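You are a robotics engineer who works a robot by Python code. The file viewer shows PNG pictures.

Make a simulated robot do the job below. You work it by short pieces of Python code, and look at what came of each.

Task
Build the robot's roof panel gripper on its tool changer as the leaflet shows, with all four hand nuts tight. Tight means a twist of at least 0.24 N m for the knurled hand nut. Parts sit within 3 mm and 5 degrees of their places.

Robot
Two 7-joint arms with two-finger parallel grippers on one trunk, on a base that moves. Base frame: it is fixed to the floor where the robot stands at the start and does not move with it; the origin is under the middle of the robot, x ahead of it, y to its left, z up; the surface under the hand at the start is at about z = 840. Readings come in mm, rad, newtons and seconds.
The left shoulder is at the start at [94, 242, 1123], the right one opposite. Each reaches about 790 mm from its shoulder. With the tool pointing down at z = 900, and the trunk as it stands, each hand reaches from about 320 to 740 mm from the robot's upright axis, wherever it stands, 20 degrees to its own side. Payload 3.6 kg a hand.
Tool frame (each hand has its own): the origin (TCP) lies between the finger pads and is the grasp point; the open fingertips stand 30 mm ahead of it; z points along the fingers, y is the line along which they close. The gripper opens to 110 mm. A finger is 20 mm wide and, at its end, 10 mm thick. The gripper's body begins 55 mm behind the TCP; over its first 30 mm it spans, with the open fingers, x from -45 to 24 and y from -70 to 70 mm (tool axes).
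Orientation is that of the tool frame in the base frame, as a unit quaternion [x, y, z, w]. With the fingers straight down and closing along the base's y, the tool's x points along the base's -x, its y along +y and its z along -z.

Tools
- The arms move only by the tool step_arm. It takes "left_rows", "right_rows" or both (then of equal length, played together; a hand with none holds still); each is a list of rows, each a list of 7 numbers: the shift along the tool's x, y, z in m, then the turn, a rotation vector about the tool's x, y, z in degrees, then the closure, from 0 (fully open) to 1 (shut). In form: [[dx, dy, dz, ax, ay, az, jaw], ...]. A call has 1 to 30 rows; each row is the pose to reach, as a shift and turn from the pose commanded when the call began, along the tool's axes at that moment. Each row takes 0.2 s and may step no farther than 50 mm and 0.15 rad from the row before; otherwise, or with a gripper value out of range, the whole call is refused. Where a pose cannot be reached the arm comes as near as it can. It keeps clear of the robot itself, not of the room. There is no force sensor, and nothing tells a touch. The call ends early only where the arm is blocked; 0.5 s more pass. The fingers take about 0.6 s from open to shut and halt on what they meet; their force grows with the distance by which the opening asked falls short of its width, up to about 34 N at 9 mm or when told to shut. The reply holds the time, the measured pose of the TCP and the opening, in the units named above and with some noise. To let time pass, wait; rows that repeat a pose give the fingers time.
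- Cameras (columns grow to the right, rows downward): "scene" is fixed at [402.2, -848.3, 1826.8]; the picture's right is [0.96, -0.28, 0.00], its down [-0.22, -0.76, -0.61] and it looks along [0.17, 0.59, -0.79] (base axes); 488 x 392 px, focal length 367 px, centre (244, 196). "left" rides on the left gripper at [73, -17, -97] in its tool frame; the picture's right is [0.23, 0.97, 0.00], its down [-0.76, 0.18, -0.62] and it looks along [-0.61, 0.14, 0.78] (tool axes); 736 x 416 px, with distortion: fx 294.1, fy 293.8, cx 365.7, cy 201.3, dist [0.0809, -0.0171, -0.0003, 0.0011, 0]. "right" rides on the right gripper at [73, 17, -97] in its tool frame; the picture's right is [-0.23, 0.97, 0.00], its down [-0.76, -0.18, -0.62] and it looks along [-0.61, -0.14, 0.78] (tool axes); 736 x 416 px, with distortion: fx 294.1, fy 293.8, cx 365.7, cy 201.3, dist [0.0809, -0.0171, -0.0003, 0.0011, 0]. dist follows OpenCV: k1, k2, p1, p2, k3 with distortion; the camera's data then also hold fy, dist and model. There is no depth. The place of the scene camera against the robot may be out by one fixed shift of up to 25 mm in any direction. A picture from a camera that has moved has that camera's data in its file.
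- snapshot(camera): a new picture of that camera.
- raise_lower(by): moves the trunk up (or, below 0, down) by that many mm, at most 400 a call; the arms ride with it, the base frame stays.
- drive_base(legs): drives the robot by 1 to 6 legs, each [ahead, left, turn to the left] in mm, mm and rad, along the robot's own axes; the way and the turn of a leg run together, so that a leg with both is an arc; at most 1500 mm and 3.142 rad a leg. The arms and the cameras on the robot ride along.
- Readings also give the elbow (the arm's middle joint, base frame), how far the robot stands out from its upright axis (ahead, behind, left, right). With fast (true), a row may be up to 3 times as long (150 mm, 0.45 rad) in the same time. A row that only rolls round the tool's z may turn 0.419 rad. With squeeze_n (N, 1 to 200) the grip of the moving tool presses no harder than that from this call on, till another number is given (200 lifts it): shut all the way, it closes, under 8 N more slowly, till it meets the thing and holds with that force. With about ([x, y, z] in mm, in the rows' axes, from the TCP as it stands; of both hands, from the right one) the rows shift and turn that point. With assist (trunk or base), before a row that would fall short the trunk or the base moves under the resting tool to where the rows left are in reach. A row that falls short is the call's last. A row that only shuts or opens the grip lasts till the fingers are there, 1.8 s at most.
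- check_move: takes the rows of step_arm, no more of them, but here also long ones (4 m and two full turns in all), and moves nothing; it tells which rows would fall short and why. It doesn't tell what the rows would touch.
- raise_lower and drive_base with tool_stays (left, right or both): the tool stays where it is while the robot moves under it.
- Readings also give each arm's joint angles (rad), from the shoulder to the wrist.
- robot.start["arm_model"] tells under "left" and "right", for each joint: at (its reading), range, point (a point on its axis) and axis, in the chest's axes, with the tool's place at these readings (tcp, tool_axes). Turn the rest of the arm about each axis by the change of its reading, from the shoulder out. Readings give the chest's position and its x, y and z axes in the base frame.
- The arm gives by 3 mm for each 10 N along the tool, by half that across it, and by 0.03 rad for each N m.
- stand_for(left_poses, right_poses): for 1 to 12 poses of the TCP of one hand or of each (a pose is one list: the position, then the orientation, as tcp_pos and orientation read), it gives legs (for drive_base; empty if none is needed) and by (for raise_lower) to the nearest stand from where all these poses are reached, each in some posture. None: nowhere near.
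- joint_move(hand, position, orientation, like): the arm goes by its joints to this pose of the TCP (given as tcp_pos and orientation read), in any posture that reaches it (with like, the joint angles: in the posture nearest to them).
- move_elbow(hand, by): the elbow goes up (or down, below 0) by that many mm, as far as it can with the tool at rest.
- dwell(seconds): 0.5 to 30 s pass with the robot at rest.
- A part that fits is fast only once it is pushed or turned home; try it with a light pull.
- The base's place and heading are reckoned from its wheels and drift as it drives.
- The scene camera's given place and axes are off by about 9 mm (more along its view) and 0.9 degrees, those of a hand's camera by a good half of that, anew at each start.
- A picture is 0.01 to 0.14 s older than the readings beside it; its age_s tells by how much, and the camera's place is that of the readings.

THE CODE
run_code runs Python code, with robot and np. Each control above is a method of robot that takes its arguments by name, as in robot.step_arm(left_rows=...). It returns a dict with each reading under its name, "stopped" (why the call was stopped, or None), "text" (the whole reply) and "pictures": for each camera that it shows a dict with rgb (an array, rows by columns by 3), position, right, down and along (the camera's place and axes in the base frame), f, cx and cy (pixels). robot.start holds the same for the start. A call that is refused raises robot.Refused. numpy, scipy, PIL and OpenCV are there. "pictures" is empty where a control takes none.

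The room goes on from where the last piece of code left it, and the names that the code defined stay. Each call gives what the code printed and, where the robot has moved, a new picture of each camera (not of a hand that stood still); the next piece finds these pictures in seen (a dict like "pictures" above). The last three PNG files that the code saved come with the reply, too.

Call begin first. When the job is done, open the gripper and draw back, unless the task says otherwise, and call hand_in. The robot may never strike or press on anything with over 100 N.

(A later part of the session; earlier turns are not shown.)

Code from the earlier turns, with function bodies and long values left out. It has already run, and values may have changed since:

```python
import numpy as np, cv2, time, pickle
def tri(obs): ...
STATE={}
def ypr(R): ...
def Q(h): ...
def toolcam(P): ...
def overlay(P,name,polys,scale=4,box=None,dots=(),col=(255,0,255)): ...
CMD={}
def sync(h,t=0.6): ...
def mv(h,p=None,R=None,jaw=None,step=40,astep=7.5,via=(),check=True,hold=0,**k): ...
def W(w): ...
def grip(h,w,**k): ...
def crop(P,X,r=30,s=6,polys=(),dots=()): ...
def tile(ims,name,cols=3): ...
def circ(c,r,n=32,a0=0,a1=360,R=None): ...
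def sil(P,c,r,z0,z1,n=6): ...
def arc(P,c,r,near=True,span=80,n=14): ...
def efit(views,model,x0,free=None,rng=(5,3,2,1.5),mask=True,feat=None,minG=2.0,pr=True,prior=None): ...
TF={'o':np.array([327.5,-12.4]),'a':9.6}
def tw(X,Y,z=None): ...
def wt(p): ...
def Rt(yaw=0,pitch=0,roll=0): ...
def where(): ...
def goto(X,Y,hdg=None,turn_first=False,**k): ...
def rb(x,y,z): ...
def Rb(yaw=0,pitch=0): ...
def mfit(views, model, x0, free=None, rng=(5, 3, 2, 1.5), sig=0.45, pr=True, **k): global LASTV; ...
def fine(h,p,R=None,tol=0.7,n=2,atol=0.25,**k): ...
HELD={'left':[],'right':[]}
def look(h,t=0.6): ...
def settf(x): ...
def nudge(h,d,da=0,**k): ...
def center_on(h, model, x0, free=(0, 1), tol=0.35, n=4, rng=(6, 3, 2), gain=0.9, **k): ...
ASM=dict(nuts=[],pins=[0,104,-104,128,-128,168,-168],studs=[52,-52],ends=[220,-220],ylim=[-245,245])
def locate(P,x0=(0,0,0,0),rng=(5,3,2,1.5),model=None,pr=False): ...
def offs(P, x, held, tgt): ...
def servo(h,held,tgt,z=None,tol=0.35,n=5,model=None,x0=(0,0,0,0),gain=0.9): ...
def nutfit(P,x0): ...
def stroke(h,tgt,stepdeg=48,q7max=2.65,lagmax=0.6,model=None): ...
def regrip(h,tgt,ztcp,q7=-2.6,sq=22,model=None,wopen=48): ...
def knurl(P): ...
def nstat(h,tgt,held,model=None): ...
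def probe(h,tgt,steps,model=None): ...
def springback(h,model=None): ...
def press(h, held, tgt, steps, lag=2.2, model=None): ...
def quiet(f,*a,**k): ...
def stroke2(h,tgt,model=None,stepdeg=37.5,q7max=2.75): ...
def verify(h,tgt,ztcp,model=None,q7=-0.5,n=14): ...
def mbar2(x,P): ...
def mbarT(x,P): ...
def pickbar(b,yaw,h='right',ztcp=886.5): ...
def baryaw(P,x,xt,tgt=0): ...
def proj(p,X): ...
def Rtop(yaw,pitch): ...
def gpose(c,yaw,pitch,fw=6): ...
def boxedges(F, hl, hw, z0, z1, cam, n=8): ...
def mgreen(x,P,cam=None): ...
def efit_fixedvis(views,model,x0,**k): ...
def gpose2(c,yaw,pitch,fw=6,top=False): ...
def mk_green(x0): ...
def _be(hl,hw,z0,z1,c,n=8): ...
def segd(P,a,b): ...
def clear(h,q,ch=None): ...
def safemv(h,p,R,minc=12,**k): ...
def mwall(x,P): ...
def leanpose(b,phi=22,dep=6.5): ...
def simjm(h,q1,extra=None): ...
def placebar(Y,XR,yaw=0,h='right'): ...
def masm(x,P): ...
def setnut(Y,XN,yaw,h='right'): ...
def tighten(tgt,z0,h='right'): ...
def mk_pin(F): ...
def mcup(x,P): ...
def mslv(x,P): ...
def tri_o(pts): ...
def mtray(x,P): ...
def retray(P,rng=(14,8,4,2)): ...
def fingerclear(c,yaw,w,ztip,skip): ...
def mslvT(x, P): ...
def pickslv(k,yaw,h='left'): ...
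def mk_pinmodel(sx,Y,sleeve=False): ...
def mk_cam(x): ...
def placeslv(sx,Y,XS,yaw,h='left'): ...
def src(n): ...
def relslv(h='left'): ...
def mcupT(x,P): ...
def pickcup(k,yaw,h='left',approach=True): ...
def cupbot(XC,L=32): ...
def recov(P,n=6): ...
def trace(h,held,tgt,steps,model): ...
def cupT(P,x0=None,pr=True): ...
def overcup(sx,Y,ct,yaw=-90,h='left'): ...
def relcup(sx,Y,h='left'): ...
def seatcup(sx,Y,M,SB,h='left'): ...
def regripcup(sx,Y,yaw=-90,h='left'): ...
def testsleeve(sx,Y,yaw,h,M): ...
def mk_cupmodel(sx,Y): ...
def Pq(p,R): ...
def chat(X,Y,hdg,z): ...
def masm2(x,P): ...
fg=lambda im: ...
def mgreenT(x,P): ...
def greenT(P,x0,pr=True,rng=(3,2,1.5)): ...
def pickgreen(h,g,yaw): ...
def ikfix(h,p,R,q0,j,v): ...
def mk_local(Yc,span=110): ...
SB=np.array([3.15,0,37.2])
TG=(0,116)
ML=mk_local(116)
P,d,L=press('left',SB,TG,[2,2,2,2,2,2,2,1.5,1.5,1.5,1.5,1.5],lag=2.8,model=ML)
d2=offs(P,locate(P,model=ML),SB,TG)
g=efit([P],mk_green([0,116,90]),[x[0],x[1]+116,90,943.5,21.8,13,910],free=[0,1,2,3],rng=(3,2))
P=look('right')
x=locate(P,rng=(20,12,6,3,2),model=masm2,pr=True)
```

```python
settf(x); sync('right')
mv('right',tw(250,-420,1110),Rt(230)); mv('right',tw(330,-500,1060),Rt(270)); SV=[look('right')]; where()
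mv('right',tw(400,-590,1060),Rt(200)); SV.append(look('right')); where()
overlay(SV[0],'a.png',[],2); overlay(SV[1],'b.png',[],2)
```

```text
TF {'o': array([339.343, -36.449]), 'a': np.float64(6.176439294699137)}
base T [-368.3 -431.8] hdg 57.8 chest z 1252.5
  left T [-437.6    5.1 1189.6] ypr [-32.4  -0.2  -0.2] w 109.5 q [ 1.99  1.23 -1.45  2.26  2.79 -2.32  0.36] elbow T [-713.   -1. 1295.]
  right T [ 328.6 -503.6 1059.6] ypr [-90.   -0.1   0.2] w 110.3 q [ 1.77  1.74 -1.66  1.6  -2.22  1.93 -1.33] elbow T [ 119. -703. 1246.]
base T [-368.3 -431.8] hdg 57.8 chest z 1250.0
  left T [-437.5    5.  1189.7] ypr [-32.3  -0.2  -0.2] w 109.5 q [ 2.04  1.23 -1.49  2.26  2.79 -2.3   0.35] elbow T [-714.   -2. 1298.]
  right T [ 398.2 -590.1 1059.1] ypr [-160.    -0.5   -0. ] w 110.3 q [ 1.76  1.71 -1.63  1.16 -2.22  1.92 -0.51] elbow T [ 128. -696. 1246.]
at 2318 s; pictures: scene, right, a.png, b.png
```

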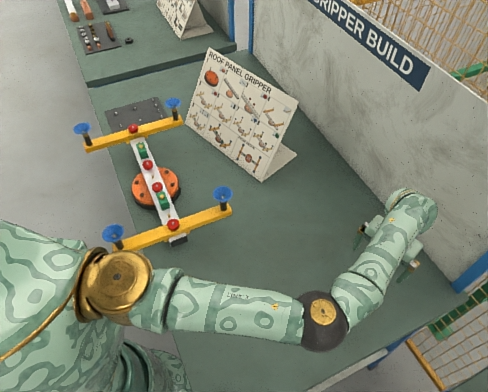

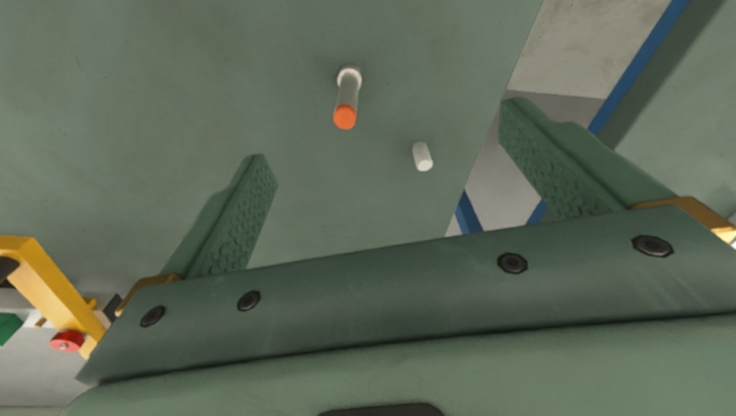

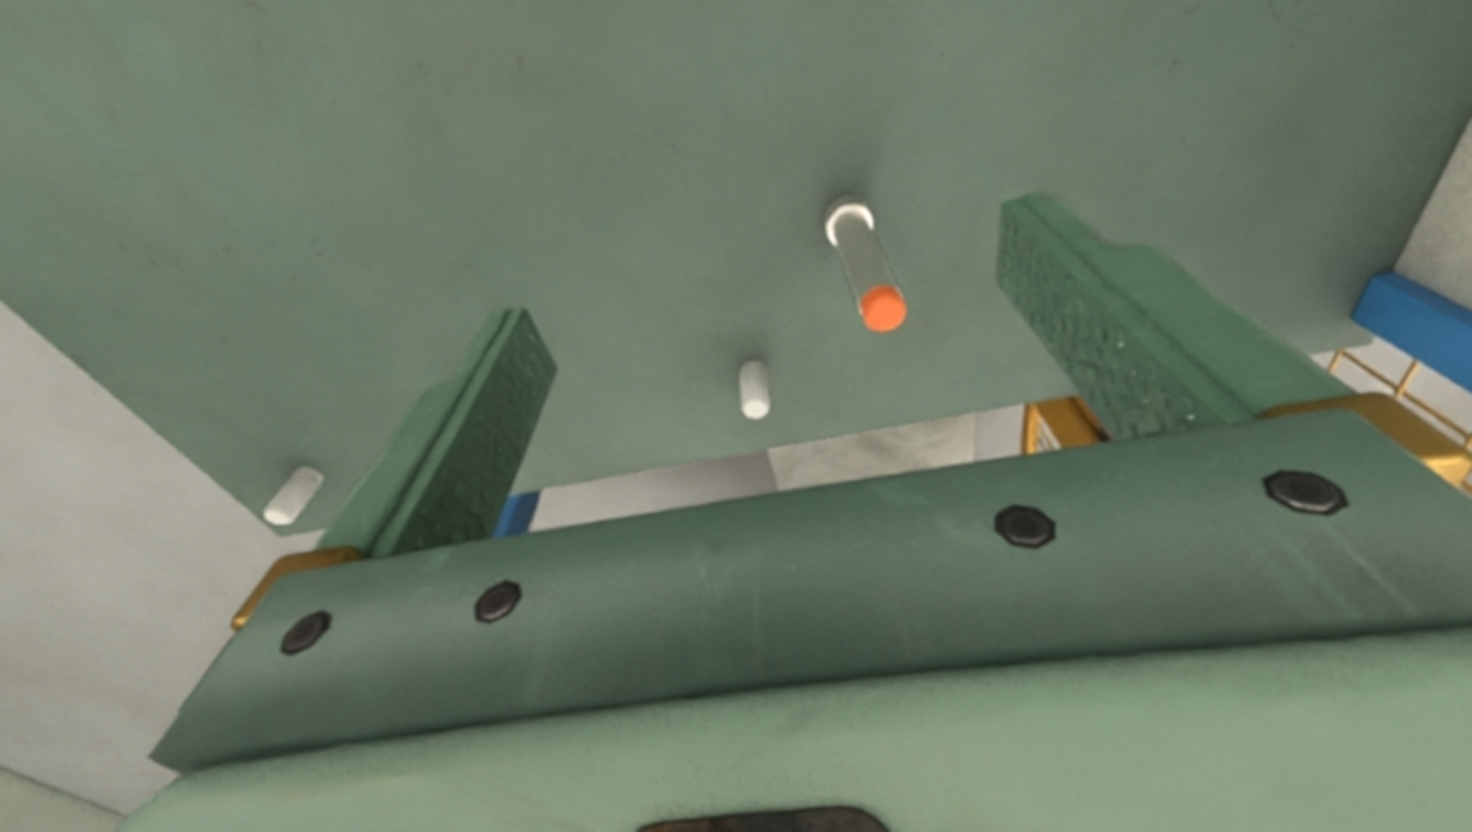

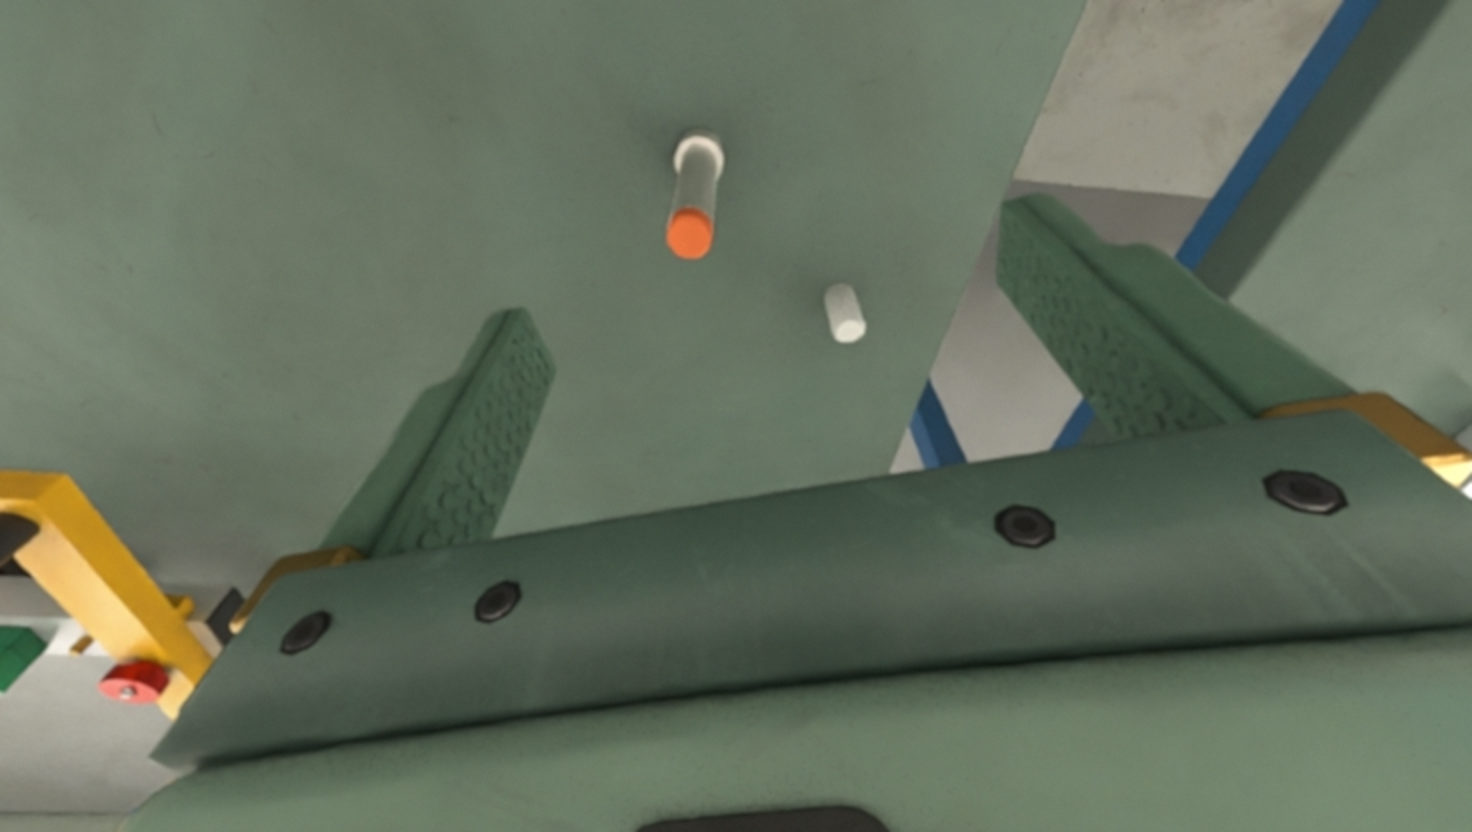

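```python
for nm,a,b in(('top',(442,155),(345,117.5)),('flange',(424.8,112),(349.5,79.5)),('post',(378,203.5),(424,165.5))):
    r=tri([(SV[0],*a),(SV[1],*b)]); print(nm,wt(r[0]).round(1),np.round(r[1],2))
st=wt(tri([(SV[0],442,155),(SV[1],345,117.5)])[0])
mv('right',tw(400,-560,1060),Rt(210)); mv('right',tw(st[0]+55,st[1]+40,990),Rt(215),step=25); SV.append(look('right'))
tile([crop(P_,tw(st[0],st[1],895),(45,75),5) for P_ in SV],'a.png')
```

```text
top [ 373.7 -570.   941. ] [0.3 0.3]
flange [ 374.3 -570.1  849.8] [0.04 0.04]
post [ 303.3 -659.7  879.3] [0.7 0.7]
at 2321 s; pictures: scene, right, a.png
```

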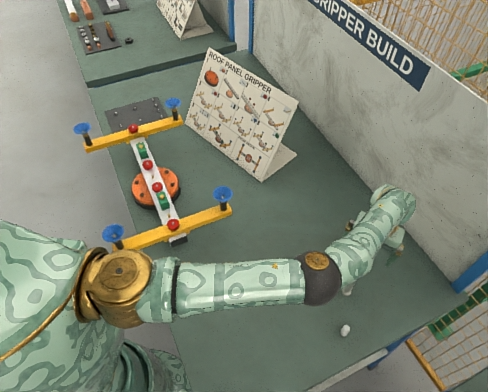

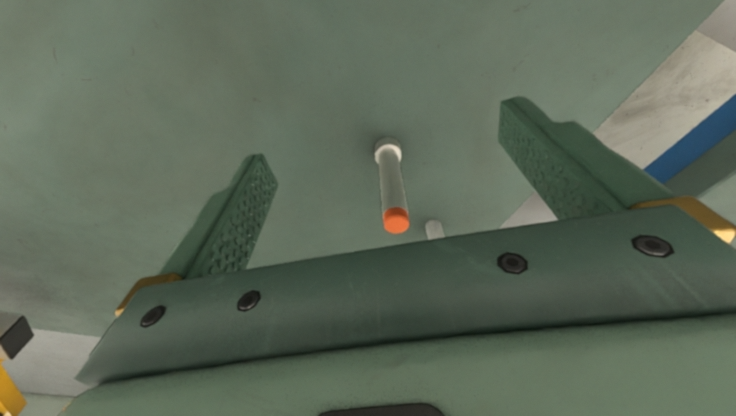

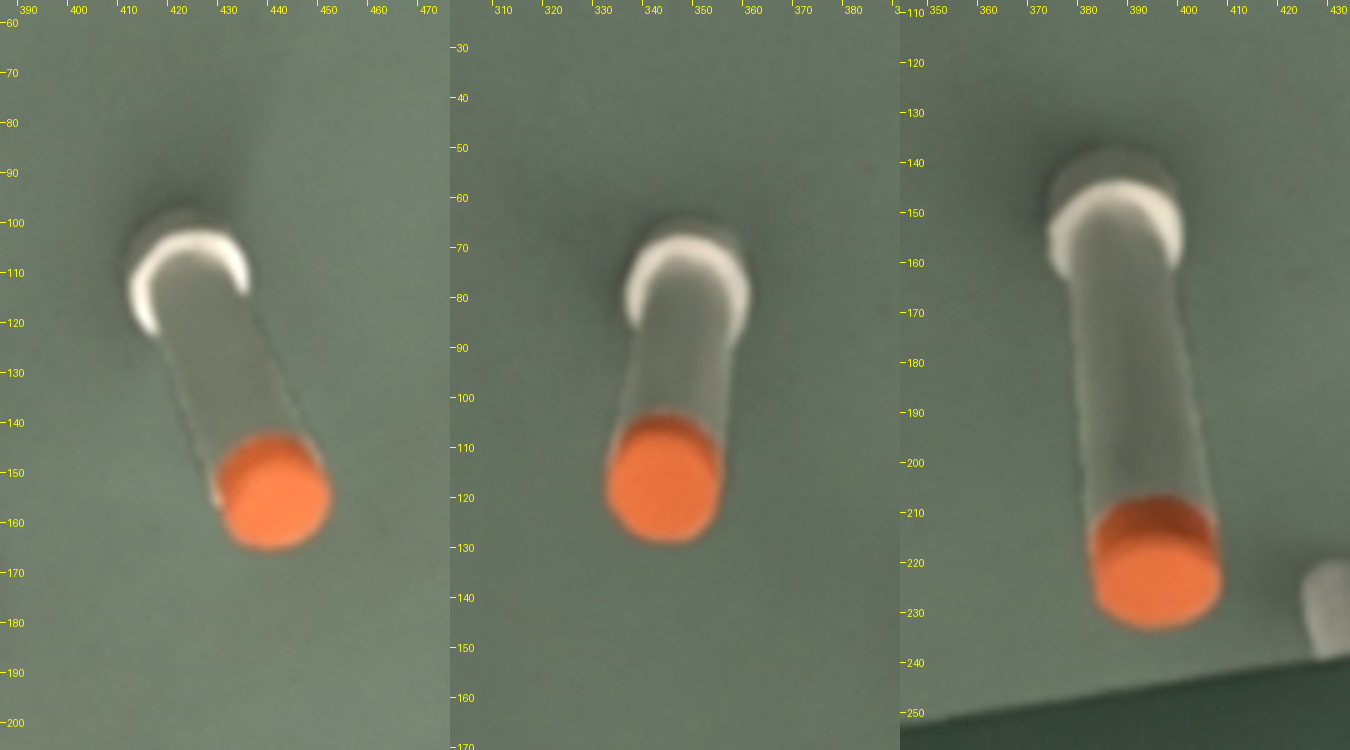

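```python
def msens(x,P):
    c=tw(x[0],x[1],0); return [circ([c[0],c[1],x[2]],x[3],28),arc(P,[c[0],c[1],x[4]],x[5],True,105,24)]+sil(P,c,x[6],875,925,12)
def msens2(x,P):
    c=tw(x[0],x[1],0); return [arc(P,[c[0],c[1],x[2]],x[3],False,100,24),arc(P,[c[0],c[1],x[4]],x[5],True,105,24)]
SS=mfit(SV,msens,[373.9,-570,941,8.5,851,13,9],rng=(3,2,1.5),minG=1.0)
tile([crop(P_,tw(st[0],st[1],895),(45,75),5,msens(SS,P_)+[arc(P_,tw(SS[0],SS[1],840),SS[5],True,80)]) for P_ in LASTV],'a.png')
```

```text
fit [ 373.54 -570.22  942.68    8.53  851.72   12.22    9.17] n 225 / 228 mad 0.21 px
  shifts [ 0.   0.   0.   0.1 -0.4 -0.1 -0.3  0.3  0.1]
at 2321 s; pictures: a.png
```

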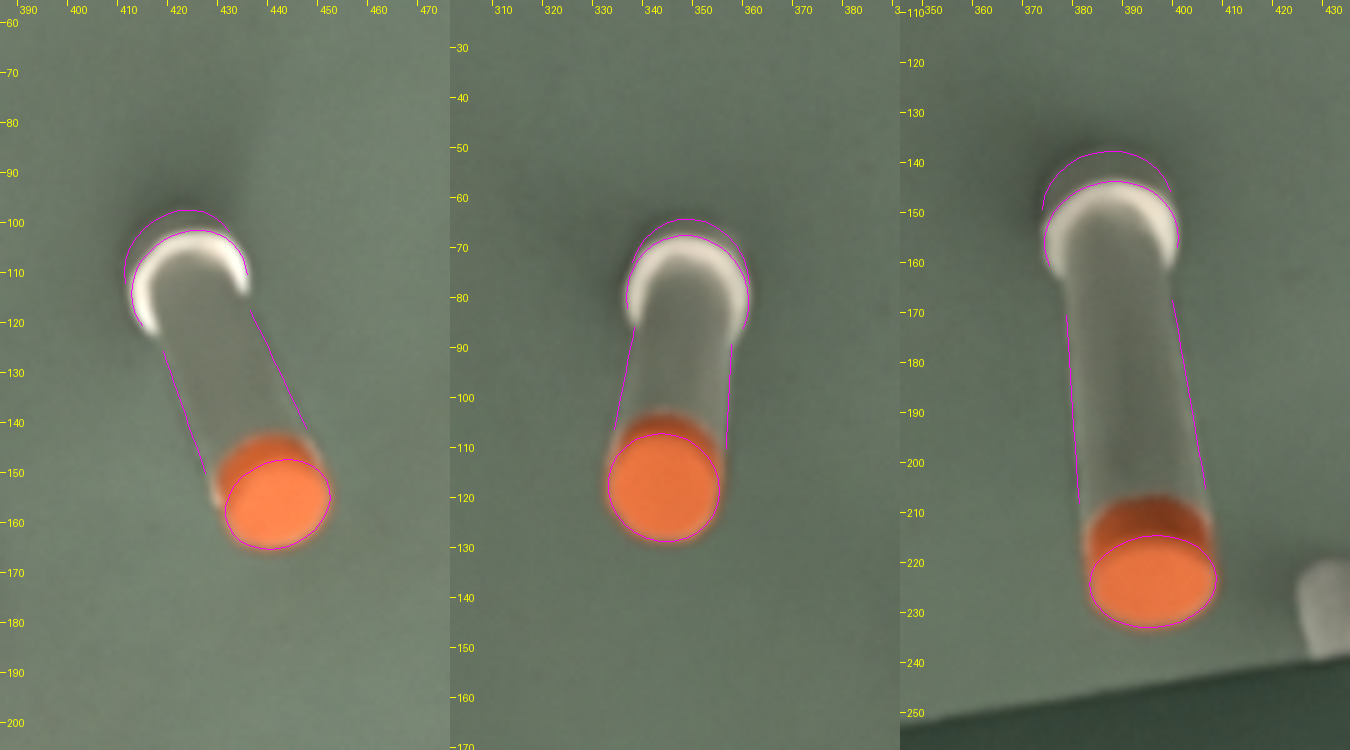

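```python
sync('right'); mv('right',tw(SS[0]+40,SS[1]+25,1020),Rt(200),jaw=W(46)); 
P=fine('right',tw(SS[0],SS[1],990),Rt(200),step=20,n=1,tol=1.0); P['occ']=[]
P,xs=center_on('right',msens,SS,tol=1.0,n=2,rng=(4,2),minG=1.0)
nudge('right',[0,0,-35],step=10); P,xs=center_on('right',msens,xs,tol=1.2,n=2,rng=(4,2),minG=1.0)
nudge('right',[0,0,922-P['tool'][0][2]],step=10); P,xs=center_on('right',msens,xs,tol=0.6,n=4,rng=(4,2),minG=1.0,gain=0.7)
P=look('right',1.0); xs=efit([P],msens,xs,free=[0,1],rng=(3,2),minG=1.0); print(wt(P['tool'][0]),ypr(P['tool'][1])); overlay(P,'a.png',msens(xs,P),4,(270,40,490,260))
```

```text
off [1.74 1.38] part [ 374.6 -570.2  942.7] tcp z 989.9
  off [ 0.68 -0.47] part [ 374.2 -569.5  942.7] tcp z 990.2
  off [ 2.14 -0.9 ] part [ 374.9 -569.2  942.7] tcp z 953.5
  off [-0.62  0.73] part [ 374.5 -570.5  942.7] tcp z 953.2
  off [-0.76  1.8 ] part [ 373.5 -570.2  942.7] tcp z 923.0
  off [-1.09  0.1 ] part [ 374.1 -569.3  942.7] tcp z 923.4
  off [0.46 0.2 ] part [ 373.8 -569.6  942.7] tcp z 922.7
fit [ 373.72 -569.66  942.68    8.53  851.72   12.22    9.17] n 76 / 76 mad 0.44 px
[ 373.239 -569.946  922.717] [-153.561    0.255    0.219]
at 2335 s; pictures: scene, right, a.png
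```

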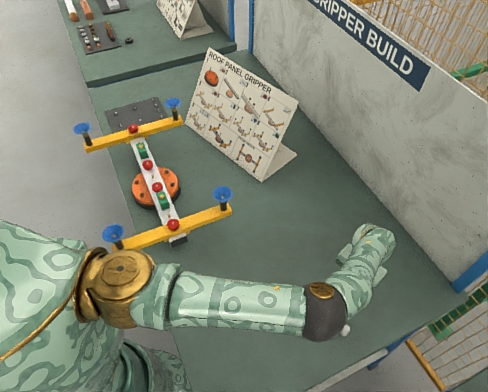

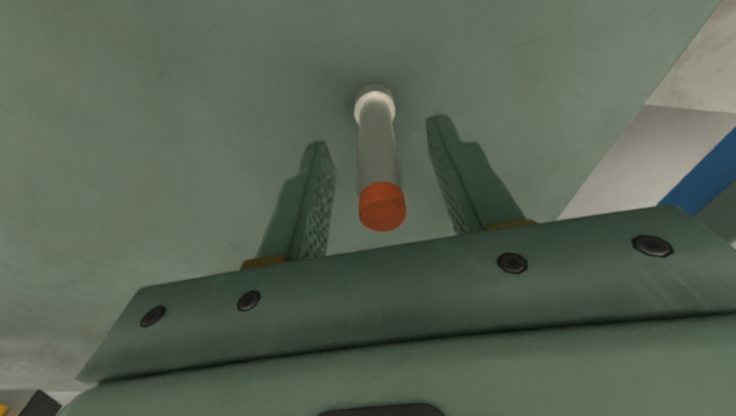

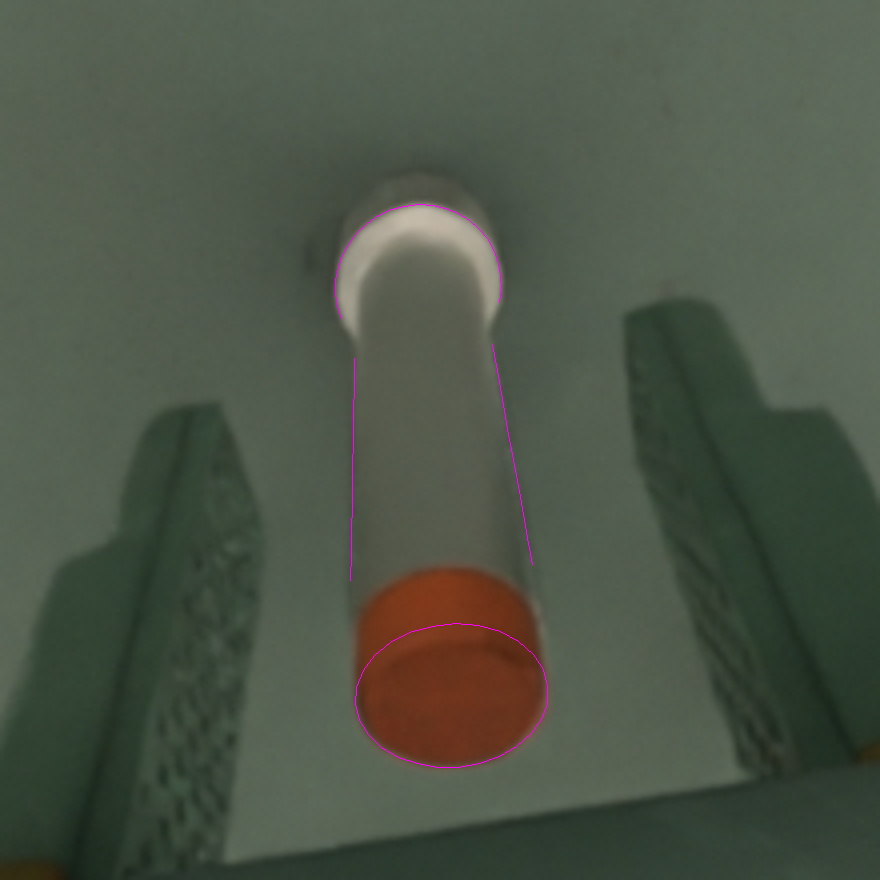

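```python
def msensT(x,P):
    # x: flange-top centre (x,y,z) and top centre (x,y) in the tool frame
    f=np.array(x[:3]); t=np.array([x[3],x[4],x[2]-91.0])
    return [arc(P,f,12.22,True,105,30),arc(P,t,8.53,False,100,24)]
def sensT(P,x0):
    T_=toolcam(P); T_['occ']=[]; return efit([T_],msensT,x0,free=[0,1,3,4],rng=(3,2,1.5),minG=1.0,mask=False)
zf=P['tool'][0][2]-851.72; s0=sensT(P,[0,0,zf,0,0])
grip('right',26); print('w',grip('right',0,squeeze_n=12)); print('w',grip('right',0,squeeze_n=200)); P=look('right'); s1=sensT(P,s0)
nudge('right',[0,0,60],step=12); P=look('right'); s2=sensT(P,s1); T_=toolcam(P); overlay(T_,'a.png',msensT(s2,T_),4,(270,40,490,260))
```

```text
fit [ 0.71 -0.31 71.    0.78 -0.07] n 54 / 54 mad 0.26 px
w 17.6
w 16.9
fit [ 0.6  -0.08 71.    0.55 -0.14] n 54 / 54 mad 0.16 px
fit [ 0.55 -0.05 71.    0.57 -0.12] n 54 / 54 mad 0.17 px
at 2340 s; pictures: scene, right, a.png
```

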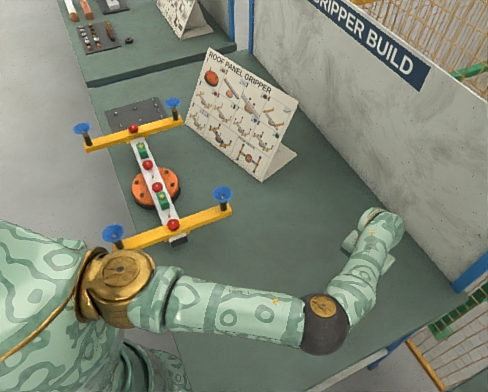

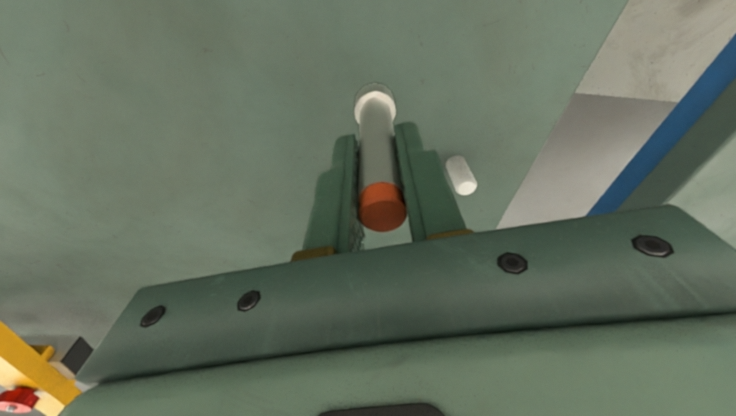

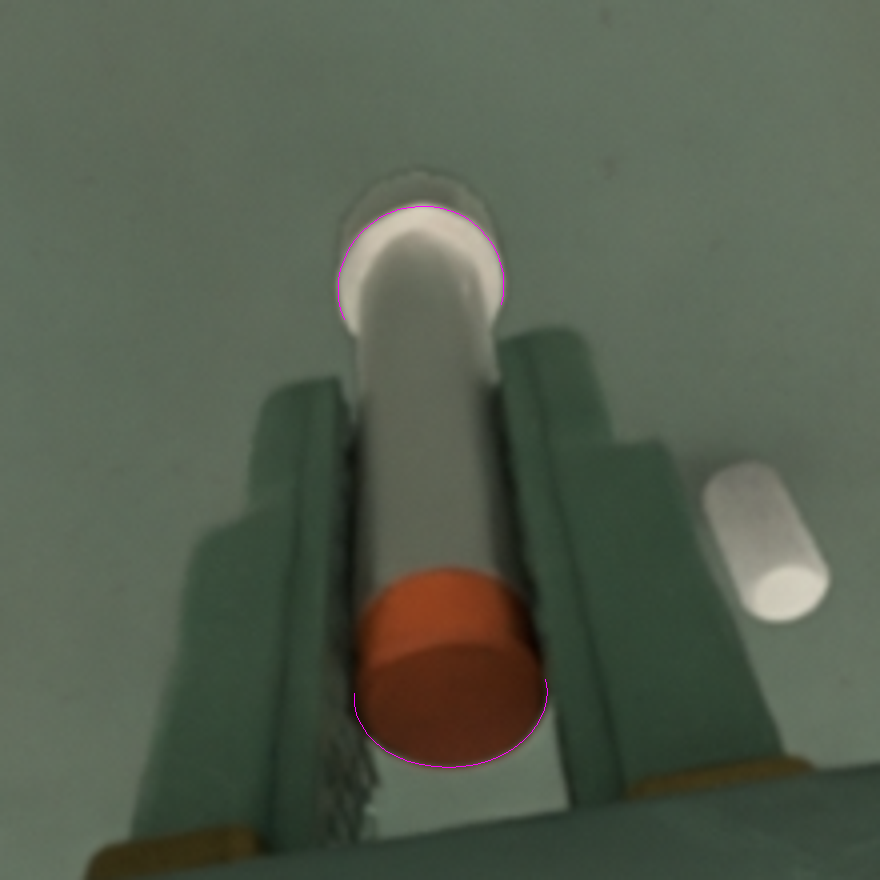

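```python
SB=np.array([0.55,-0.05,82.7]); HELD['right']=[np.vstack([circ([0.55,0,z],r,16) for z,r in((-21,10),(70,13),(83,13))])]
sync('right'); mv('right',tw(370,-565,1120),Rt(200),step=30)
for p_,y_ in[((280,-420,1135),195),((170,-270,1135),190),((60,-110,1135),185),((0,-5,1120),180)]:
    mv('right',tw(*p_),Rt(y_),step=35); print(Q('right').round(2),wt(STATE['right_elbow']).round())
mv('right',tw(5,0,1060),Rt(180),step=25)
P=look('right'); x=locate(P,rng=(10,6,3,2),model=masm2,pr=True); overlay(P,'a.png',masm2(x,P),2); s3=sensT(P,s2); where()
```

```text
[ 1.47  1.61 -1.11  1.74 -2.35  2.3   0.05] [ 140. -669. 1256.]
[ 1.49  1.2  -1.08  1.9  -2.45  2.43  0.6 ] [ 181. -546. 1232.]
[ 1.64  0.65 -1.27  1.66 -2.43  2.33  1.06] [ 152. -380. 1249.]
[ 1.68  0.27 -1.35  1.22 -2.43  2.22  1.16] [  80. -286. 1254.]
fit [ 0.26  1.2  -0.01 -0.07] n 362 / 654 mad 0.38 px
fit [ 0.48 -0.08 71.    0.64 -0.08] n 54 / 54 mad 0.27 px
base T [-368.3 -431.8] hdg 57.8 chest z 1247.9
  left T [-439.     5.6 1190. ] ypr [-32.3  -0.2  -0.2] w 109.5 q [ 2.05  1.23 -1.49  2.26  2.8  -2.31  0.36] elbow T [-714.   -3. 1298.]
  right T [   6.8   -2.9 1062.1] ypr [-179.6   -0.1   -0.6] w 16.9 q [ 1.56  0.26 -1.36  1.2  -2.46  2.1   1.2 ] elbow T [  78. -283. 1218.]
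at 2350 s; pictures: scene, right, a.png
```

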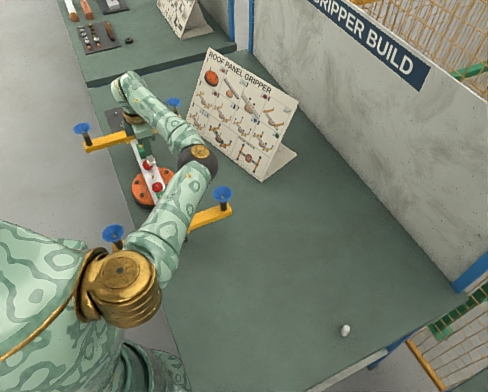

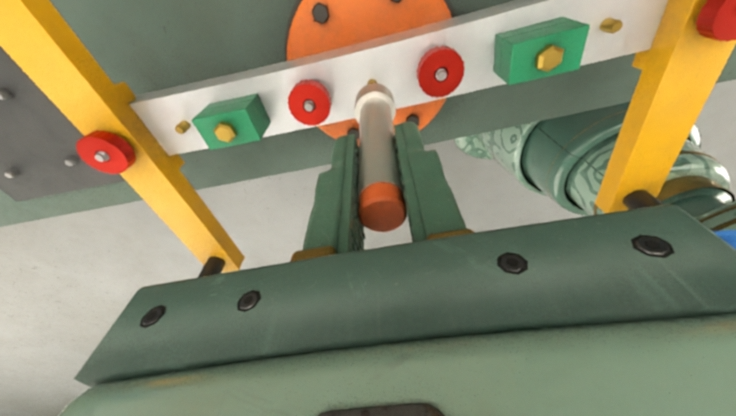

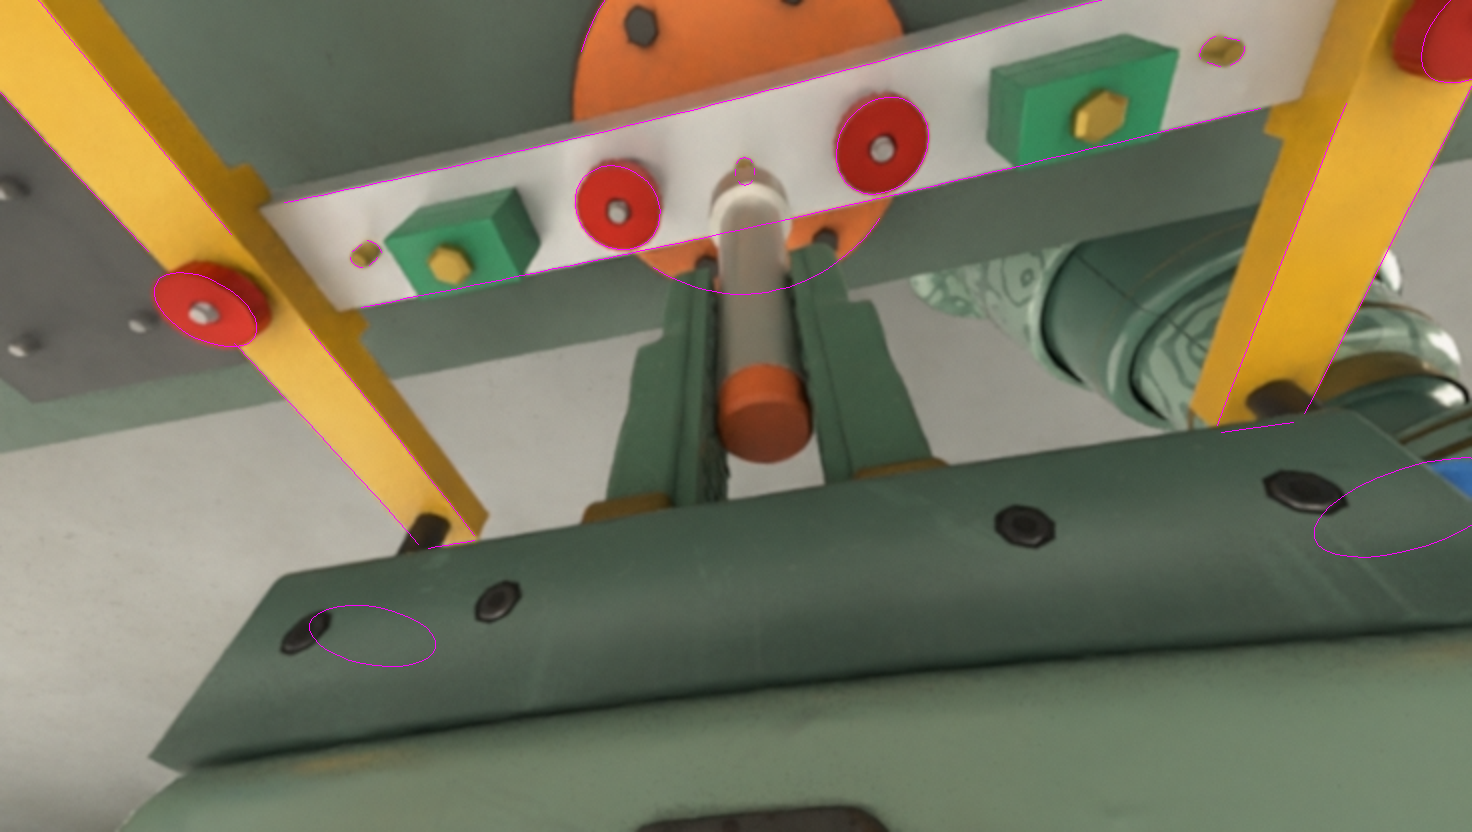

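```python
settf(x); CMD['right']=P['tool']; TG=(0,0); ML=mk_local(0,85)
fine('right',tw(0,0,929+SB[2]),Rt(180),step=15,n=2,tol=1.5)
P,x,d=servo('right',SB,TG,z=925.5,tol=0.45,model=ML,n=7,gain=0.7); locate(P,model=ML,pr=True); overlay(P,'b.png',ML(x,P),2); print(ypr(P['tool'][1])-[TF['a']+x[2],0,0])
assert np.hypot(*d[:2])<0.8
P,d,L=press('right',SB,TG,[2,2,2,2,2,2,2,1.5,1.5,1.5,1.5,1.5],lag=2.8,model=ML); sensT(P,s2); overlay(P,'a.png',[],3,(230,0,530,260)); where()
```

```text
TF {'o': array([339.475, -35.222]), 'a': np.float64(6.1642979923347685)}
  off [  1.47   0.41 929.02] asm [-1.04 -0.87 -0.07  0.97]
  off [ -0.54  -0.43 925.78] asm [-0.56  0.58  0.05  0.45]
  off [ -0.48   0.05 925.86] asm [-0.63  0.43  0.01  1.01]
  off [  0.63   0.16 924.85] asm [-1.02 -0.41  0.    1.48]
  off [  0.61   0.17 924.88] asm [-0.99 -0.43  0.01  1.44]
  off [ -0.5    0.2  926.31] asm [-1.03 -0.11 -0.06  0.95]
  off [ -0.43   0.77 925.4 ] asm [-0.41 -0.34 -0.02  0.23]
  off [  0.64  -0.5  925.1 ] asm [-0.02 -0.17 -0.04  0.38]
fit [-0.02 -0.17 -0.04  0.38] n 331 / 424 mad 0.24 px
[-180.152    0.077   -0.136]
Traceback (most recent call last):
  File "code206", line 4, in <module>
    assert np.hypot(*d[:2])<0.8
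           ^^^^^^^^^^^^^^^^^^^^
AssertionError
at 2359 s; pictures: scene, right, b.png
```

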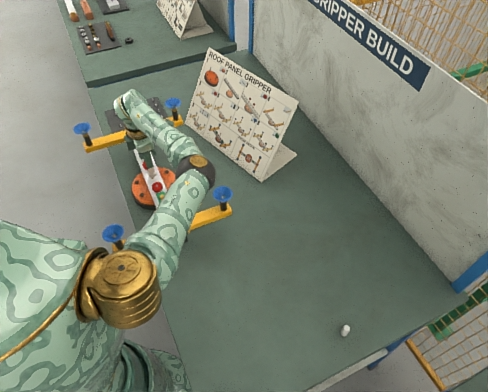

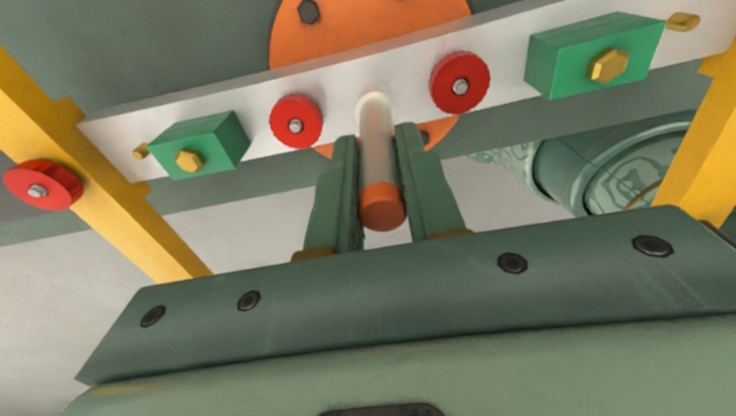

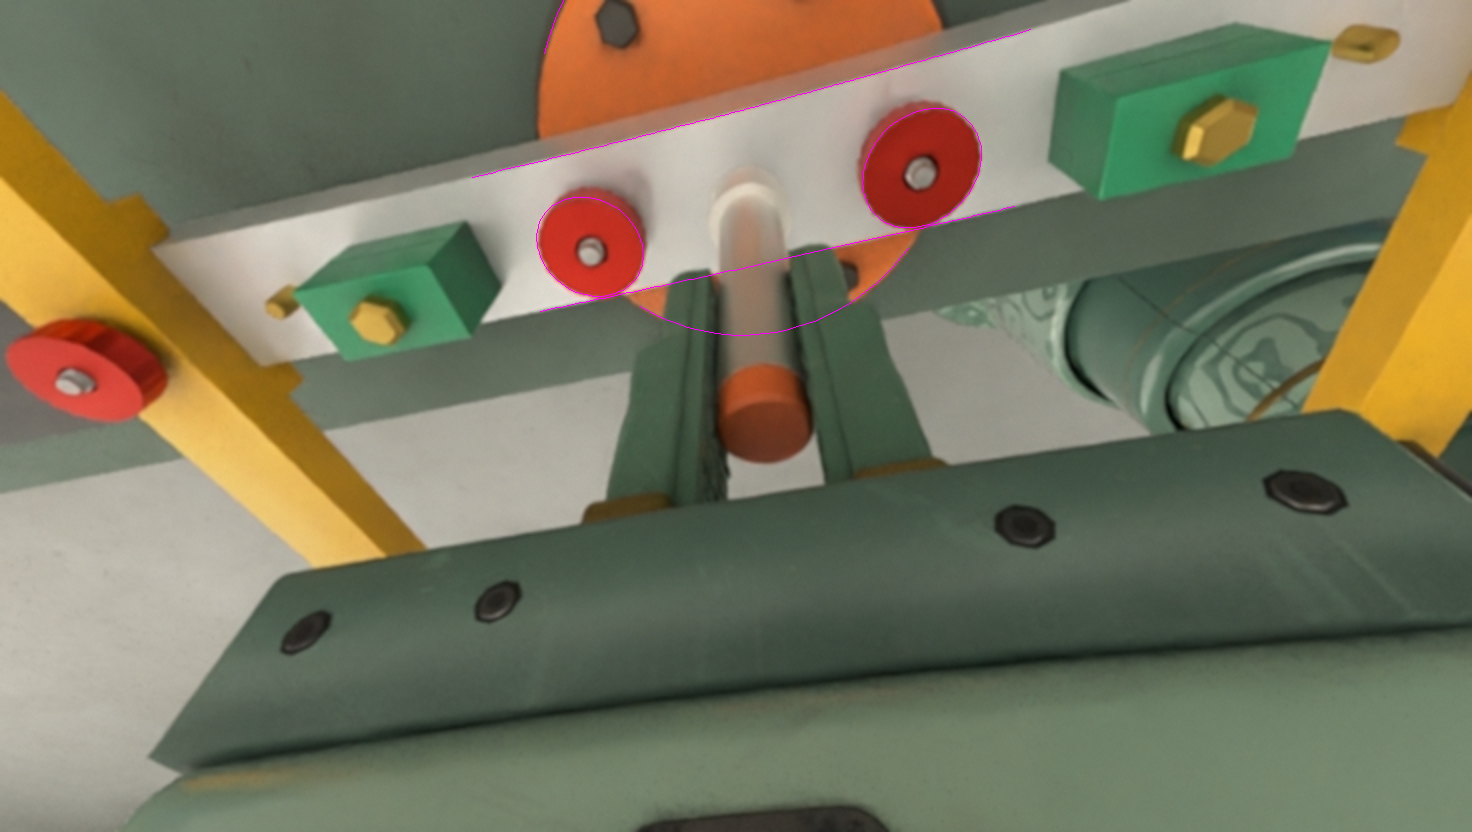

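```python
nudge('right',[-0.3,0.25,0])
P,d,L=press('right',SB,TG,[1.5,1.5,2,2,2,2,2,1.5,1.5,1.5,1.5,1.5],lag=2.8,model=ML); sensT(P,s2); overlay(P,'a.png',[],3,(230,0,530,260)); where()
```

```text
at [ -0.53  -0.12 924.04] behind 0.1 tilt [ 0.11  0.07 -0.18] asm [ 0.3 -0.7 -0.   0.1]
  at [ -0.75  -0.54 922.26] behind -0.2 tilt [ 0.16  0.05 -0.12] asm [-0.5 -1.4  0.   0.5]
  at [ -0.67  -0.01 920.44] behind 0.2 tilt [ 0.15  0.06 -0.18] asm [-0.7  0.4 -0.   0.7]
  at [ -0.76   0.26 918.17] behind -0.1 tilt [ 0.15  0.1  -0.18] asm [-0.2 -0.4 -0.   0.5]
  at [ -0.96  -0.11 916.29] behind 0.1 tilt [ 0.15  0.05 -0.27] asm [-0.7 -0.6 -0.1  1.1]
  at [ -0.87  -0.08 914.68] behind 0.5 tilt [ 0.34  0.18 -0.19] asm [-0.7 -0.9 -0.1  0.9]
  at [ -1.11  -0.2  911.9 ] behind -0.3 tilt [ 0.38 -0.01 -0.13] asm [ 0.3 -0.1  0.   0.5]
  at [ -0.74   0.25 910.2 ] behind -0.2 tilt [ 0.19  0.04 -0.17] asm [-0.2 -0.2  0.   0.5]
  at [ -0.71   0.26 910.25] behind 1.6 tilt [ 0.19  0.04 -0.17] asm [-0.2 -0.2  0.   0.4]
  at [ -0.71   0.26 910.27] behind 3.1 tilt [ 0.19  0.03 -0.18] asm [-0.2 -0.3  0.   0.4]
fit [ 0.11  0.06 71.    0.77 -0.15] n 54 / 54 mad 0.28 px
base T [-368.5 -433.1] hdg 57.8 chest z 1248.0
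  left T [-439.4    4.1 1189.9] ypr [-32.3  -0.2  -0.2] w 109.5 q [ 2.05  1.23 -1.49  2.26  2.8  -2.31  0.36] elbow T [-714.   -4. 1298.]
  right T [ -2.8  -0.4 992.4] ypr [-180.3   -0.    -0.2] w 16.9 q [ 1.43  0.23 -1.36  1.16 -2.49  1.97  1.27] elbow T [  69. -285. 1176.]
at 2371 s; pictures: scene, right, a.png
```

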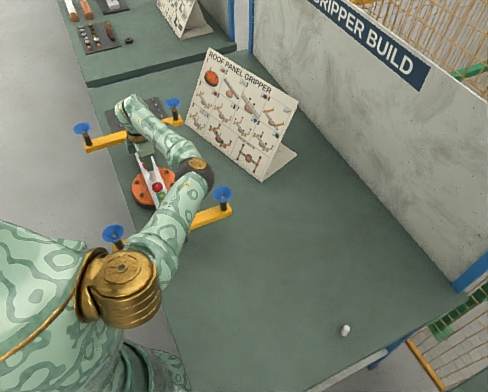

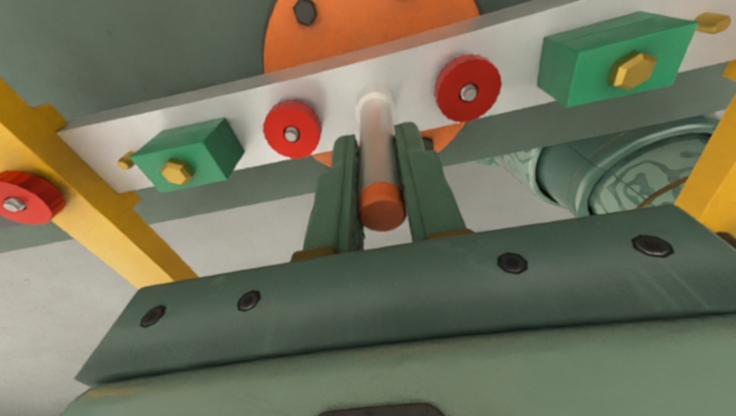

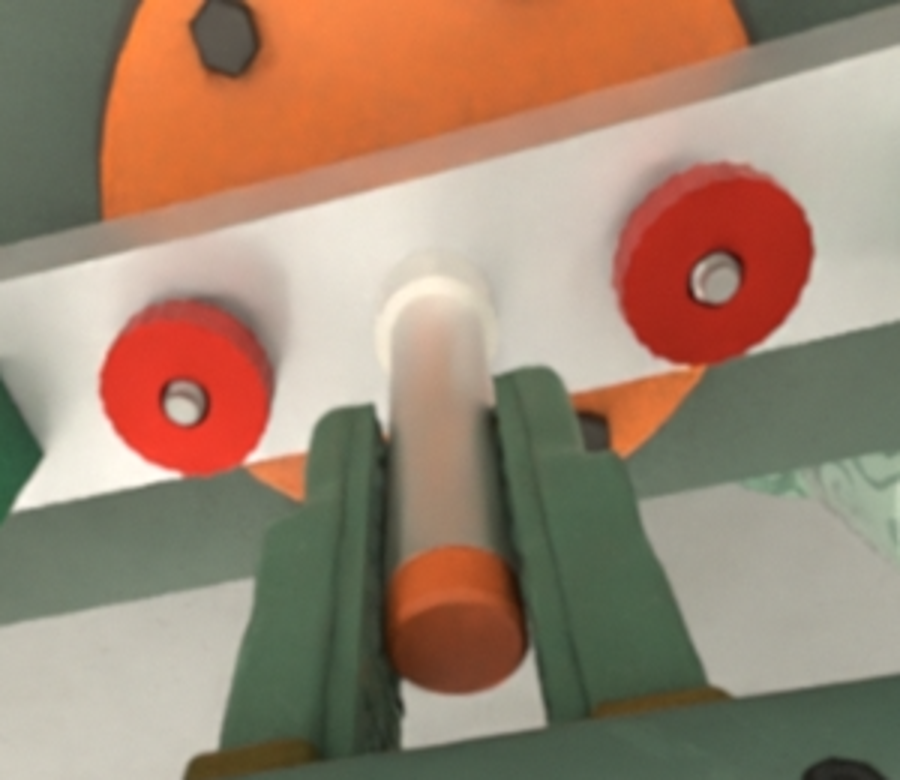

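```python
P=trace('right',SB,TG,[-1.5,4.2,1.0,1.0,-2.0],ML)
```

```text
step -1.5 at [ -0.71   0.28 910.26] cmd z 905.7 w 16.9
  step 4.2 at [ -0.72   0.3  910.27] cmd z 909.9 w 16.9
  step 1.0 at [ -0.72   0.28 910.25] cmd z 910.9 w 16.9
  step 1.0 at [ -0.73   0.27 910.23] cmd z 911.9 w 16.9
  step -2.0 at [ -0.72   0.26 910.23] cmd z 909.9 w 16.9
at 2375 s; pictures: scene
```

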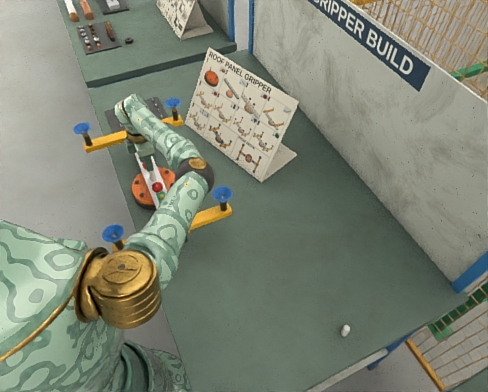

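```python
grip('right',56); HELD['right']=[]; nudge('right',[0,0,100],step=15); P=sync('right'); P['occ']=[]; ASM['pins']=[168,-168]
x=locate(P,model=masm2,pr=True)
def msensA(y,P): return [circ(tw(y[0],y[1],1012.7),8.53,28),arc(P,tw(y[2],y[3],921.7),12.22,True,105,24)]
y=efit([P],msensA,[x[0],x[1],x[0],x[1]],rng=(3,2),minG=1.0); overlay(P,'b.png',msensA(y,P),3,(230,0,530,260))
for p_,y_ in[((60,-110,1125),185),((170,-270,1110),190),((260,-420,1090),200),((320,-560,1040),220)]:
    mv('right',tw(*p_),Rt(y_),step=35,jaw=W(46)); print(Q('right').round(2),wt(STATE['right_elbow']).round())
mv('right',tw(335,-625,945),Rt(230),step=25); PV=[look('right')]; 
mv('right',tw(340,-675,945),Rt(165),step=25); PV.append(look('right')); where()
tile([crop(P_,tw(303.3,-659.7,860),(45,55),6) for P_ in PV],'a.png')
```

```text
fit [-0.54  0.04 -0.08  0.34] n 381 / 632 mad 0.41 px
fit [-0.78  0.96 -1.32  0.43] n 52 / 52 mad 0.54 px
[ 1.68  0.65 -1.37  1.64 -2.33  2.21  1.13] [ 150. -380. 1253.]
[ 1.66  1.24 -1.39  1.93 -2.26  2.14  0.78] [ 176. -559. 1248.]
[ 1.6   1.66 -1.4   1.88 -2.22  2.05  0.19] [ 135. -681. 1251.]
[ 1.55  1.88 -1.55  1.62 -2.09  1.78 -0.51] [  93. -735. 1257.]
base T [-368.5 -433.1] hdg 57.8 chest z 1247.4
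  left T [-438.4    3.5 1189.7] ypr [-32.3  -0.2  -0.2] w 109.5 q [ 2.04  1.23 -1.49  2.26  2.79 -2.31  0.35] elbow T [-714.   -2. 1299.]
  right T [ 340.6 -675.3  943.8] ypr [165.2   0.1  -0.3] w 46.4 q [ 1.66  1.93 -1.95  1.31 -1.86  1.42  0.22] elbow T [  81. -746. 1234.]
at 2389 s; pictures: scene, right, b.png, a.png
```

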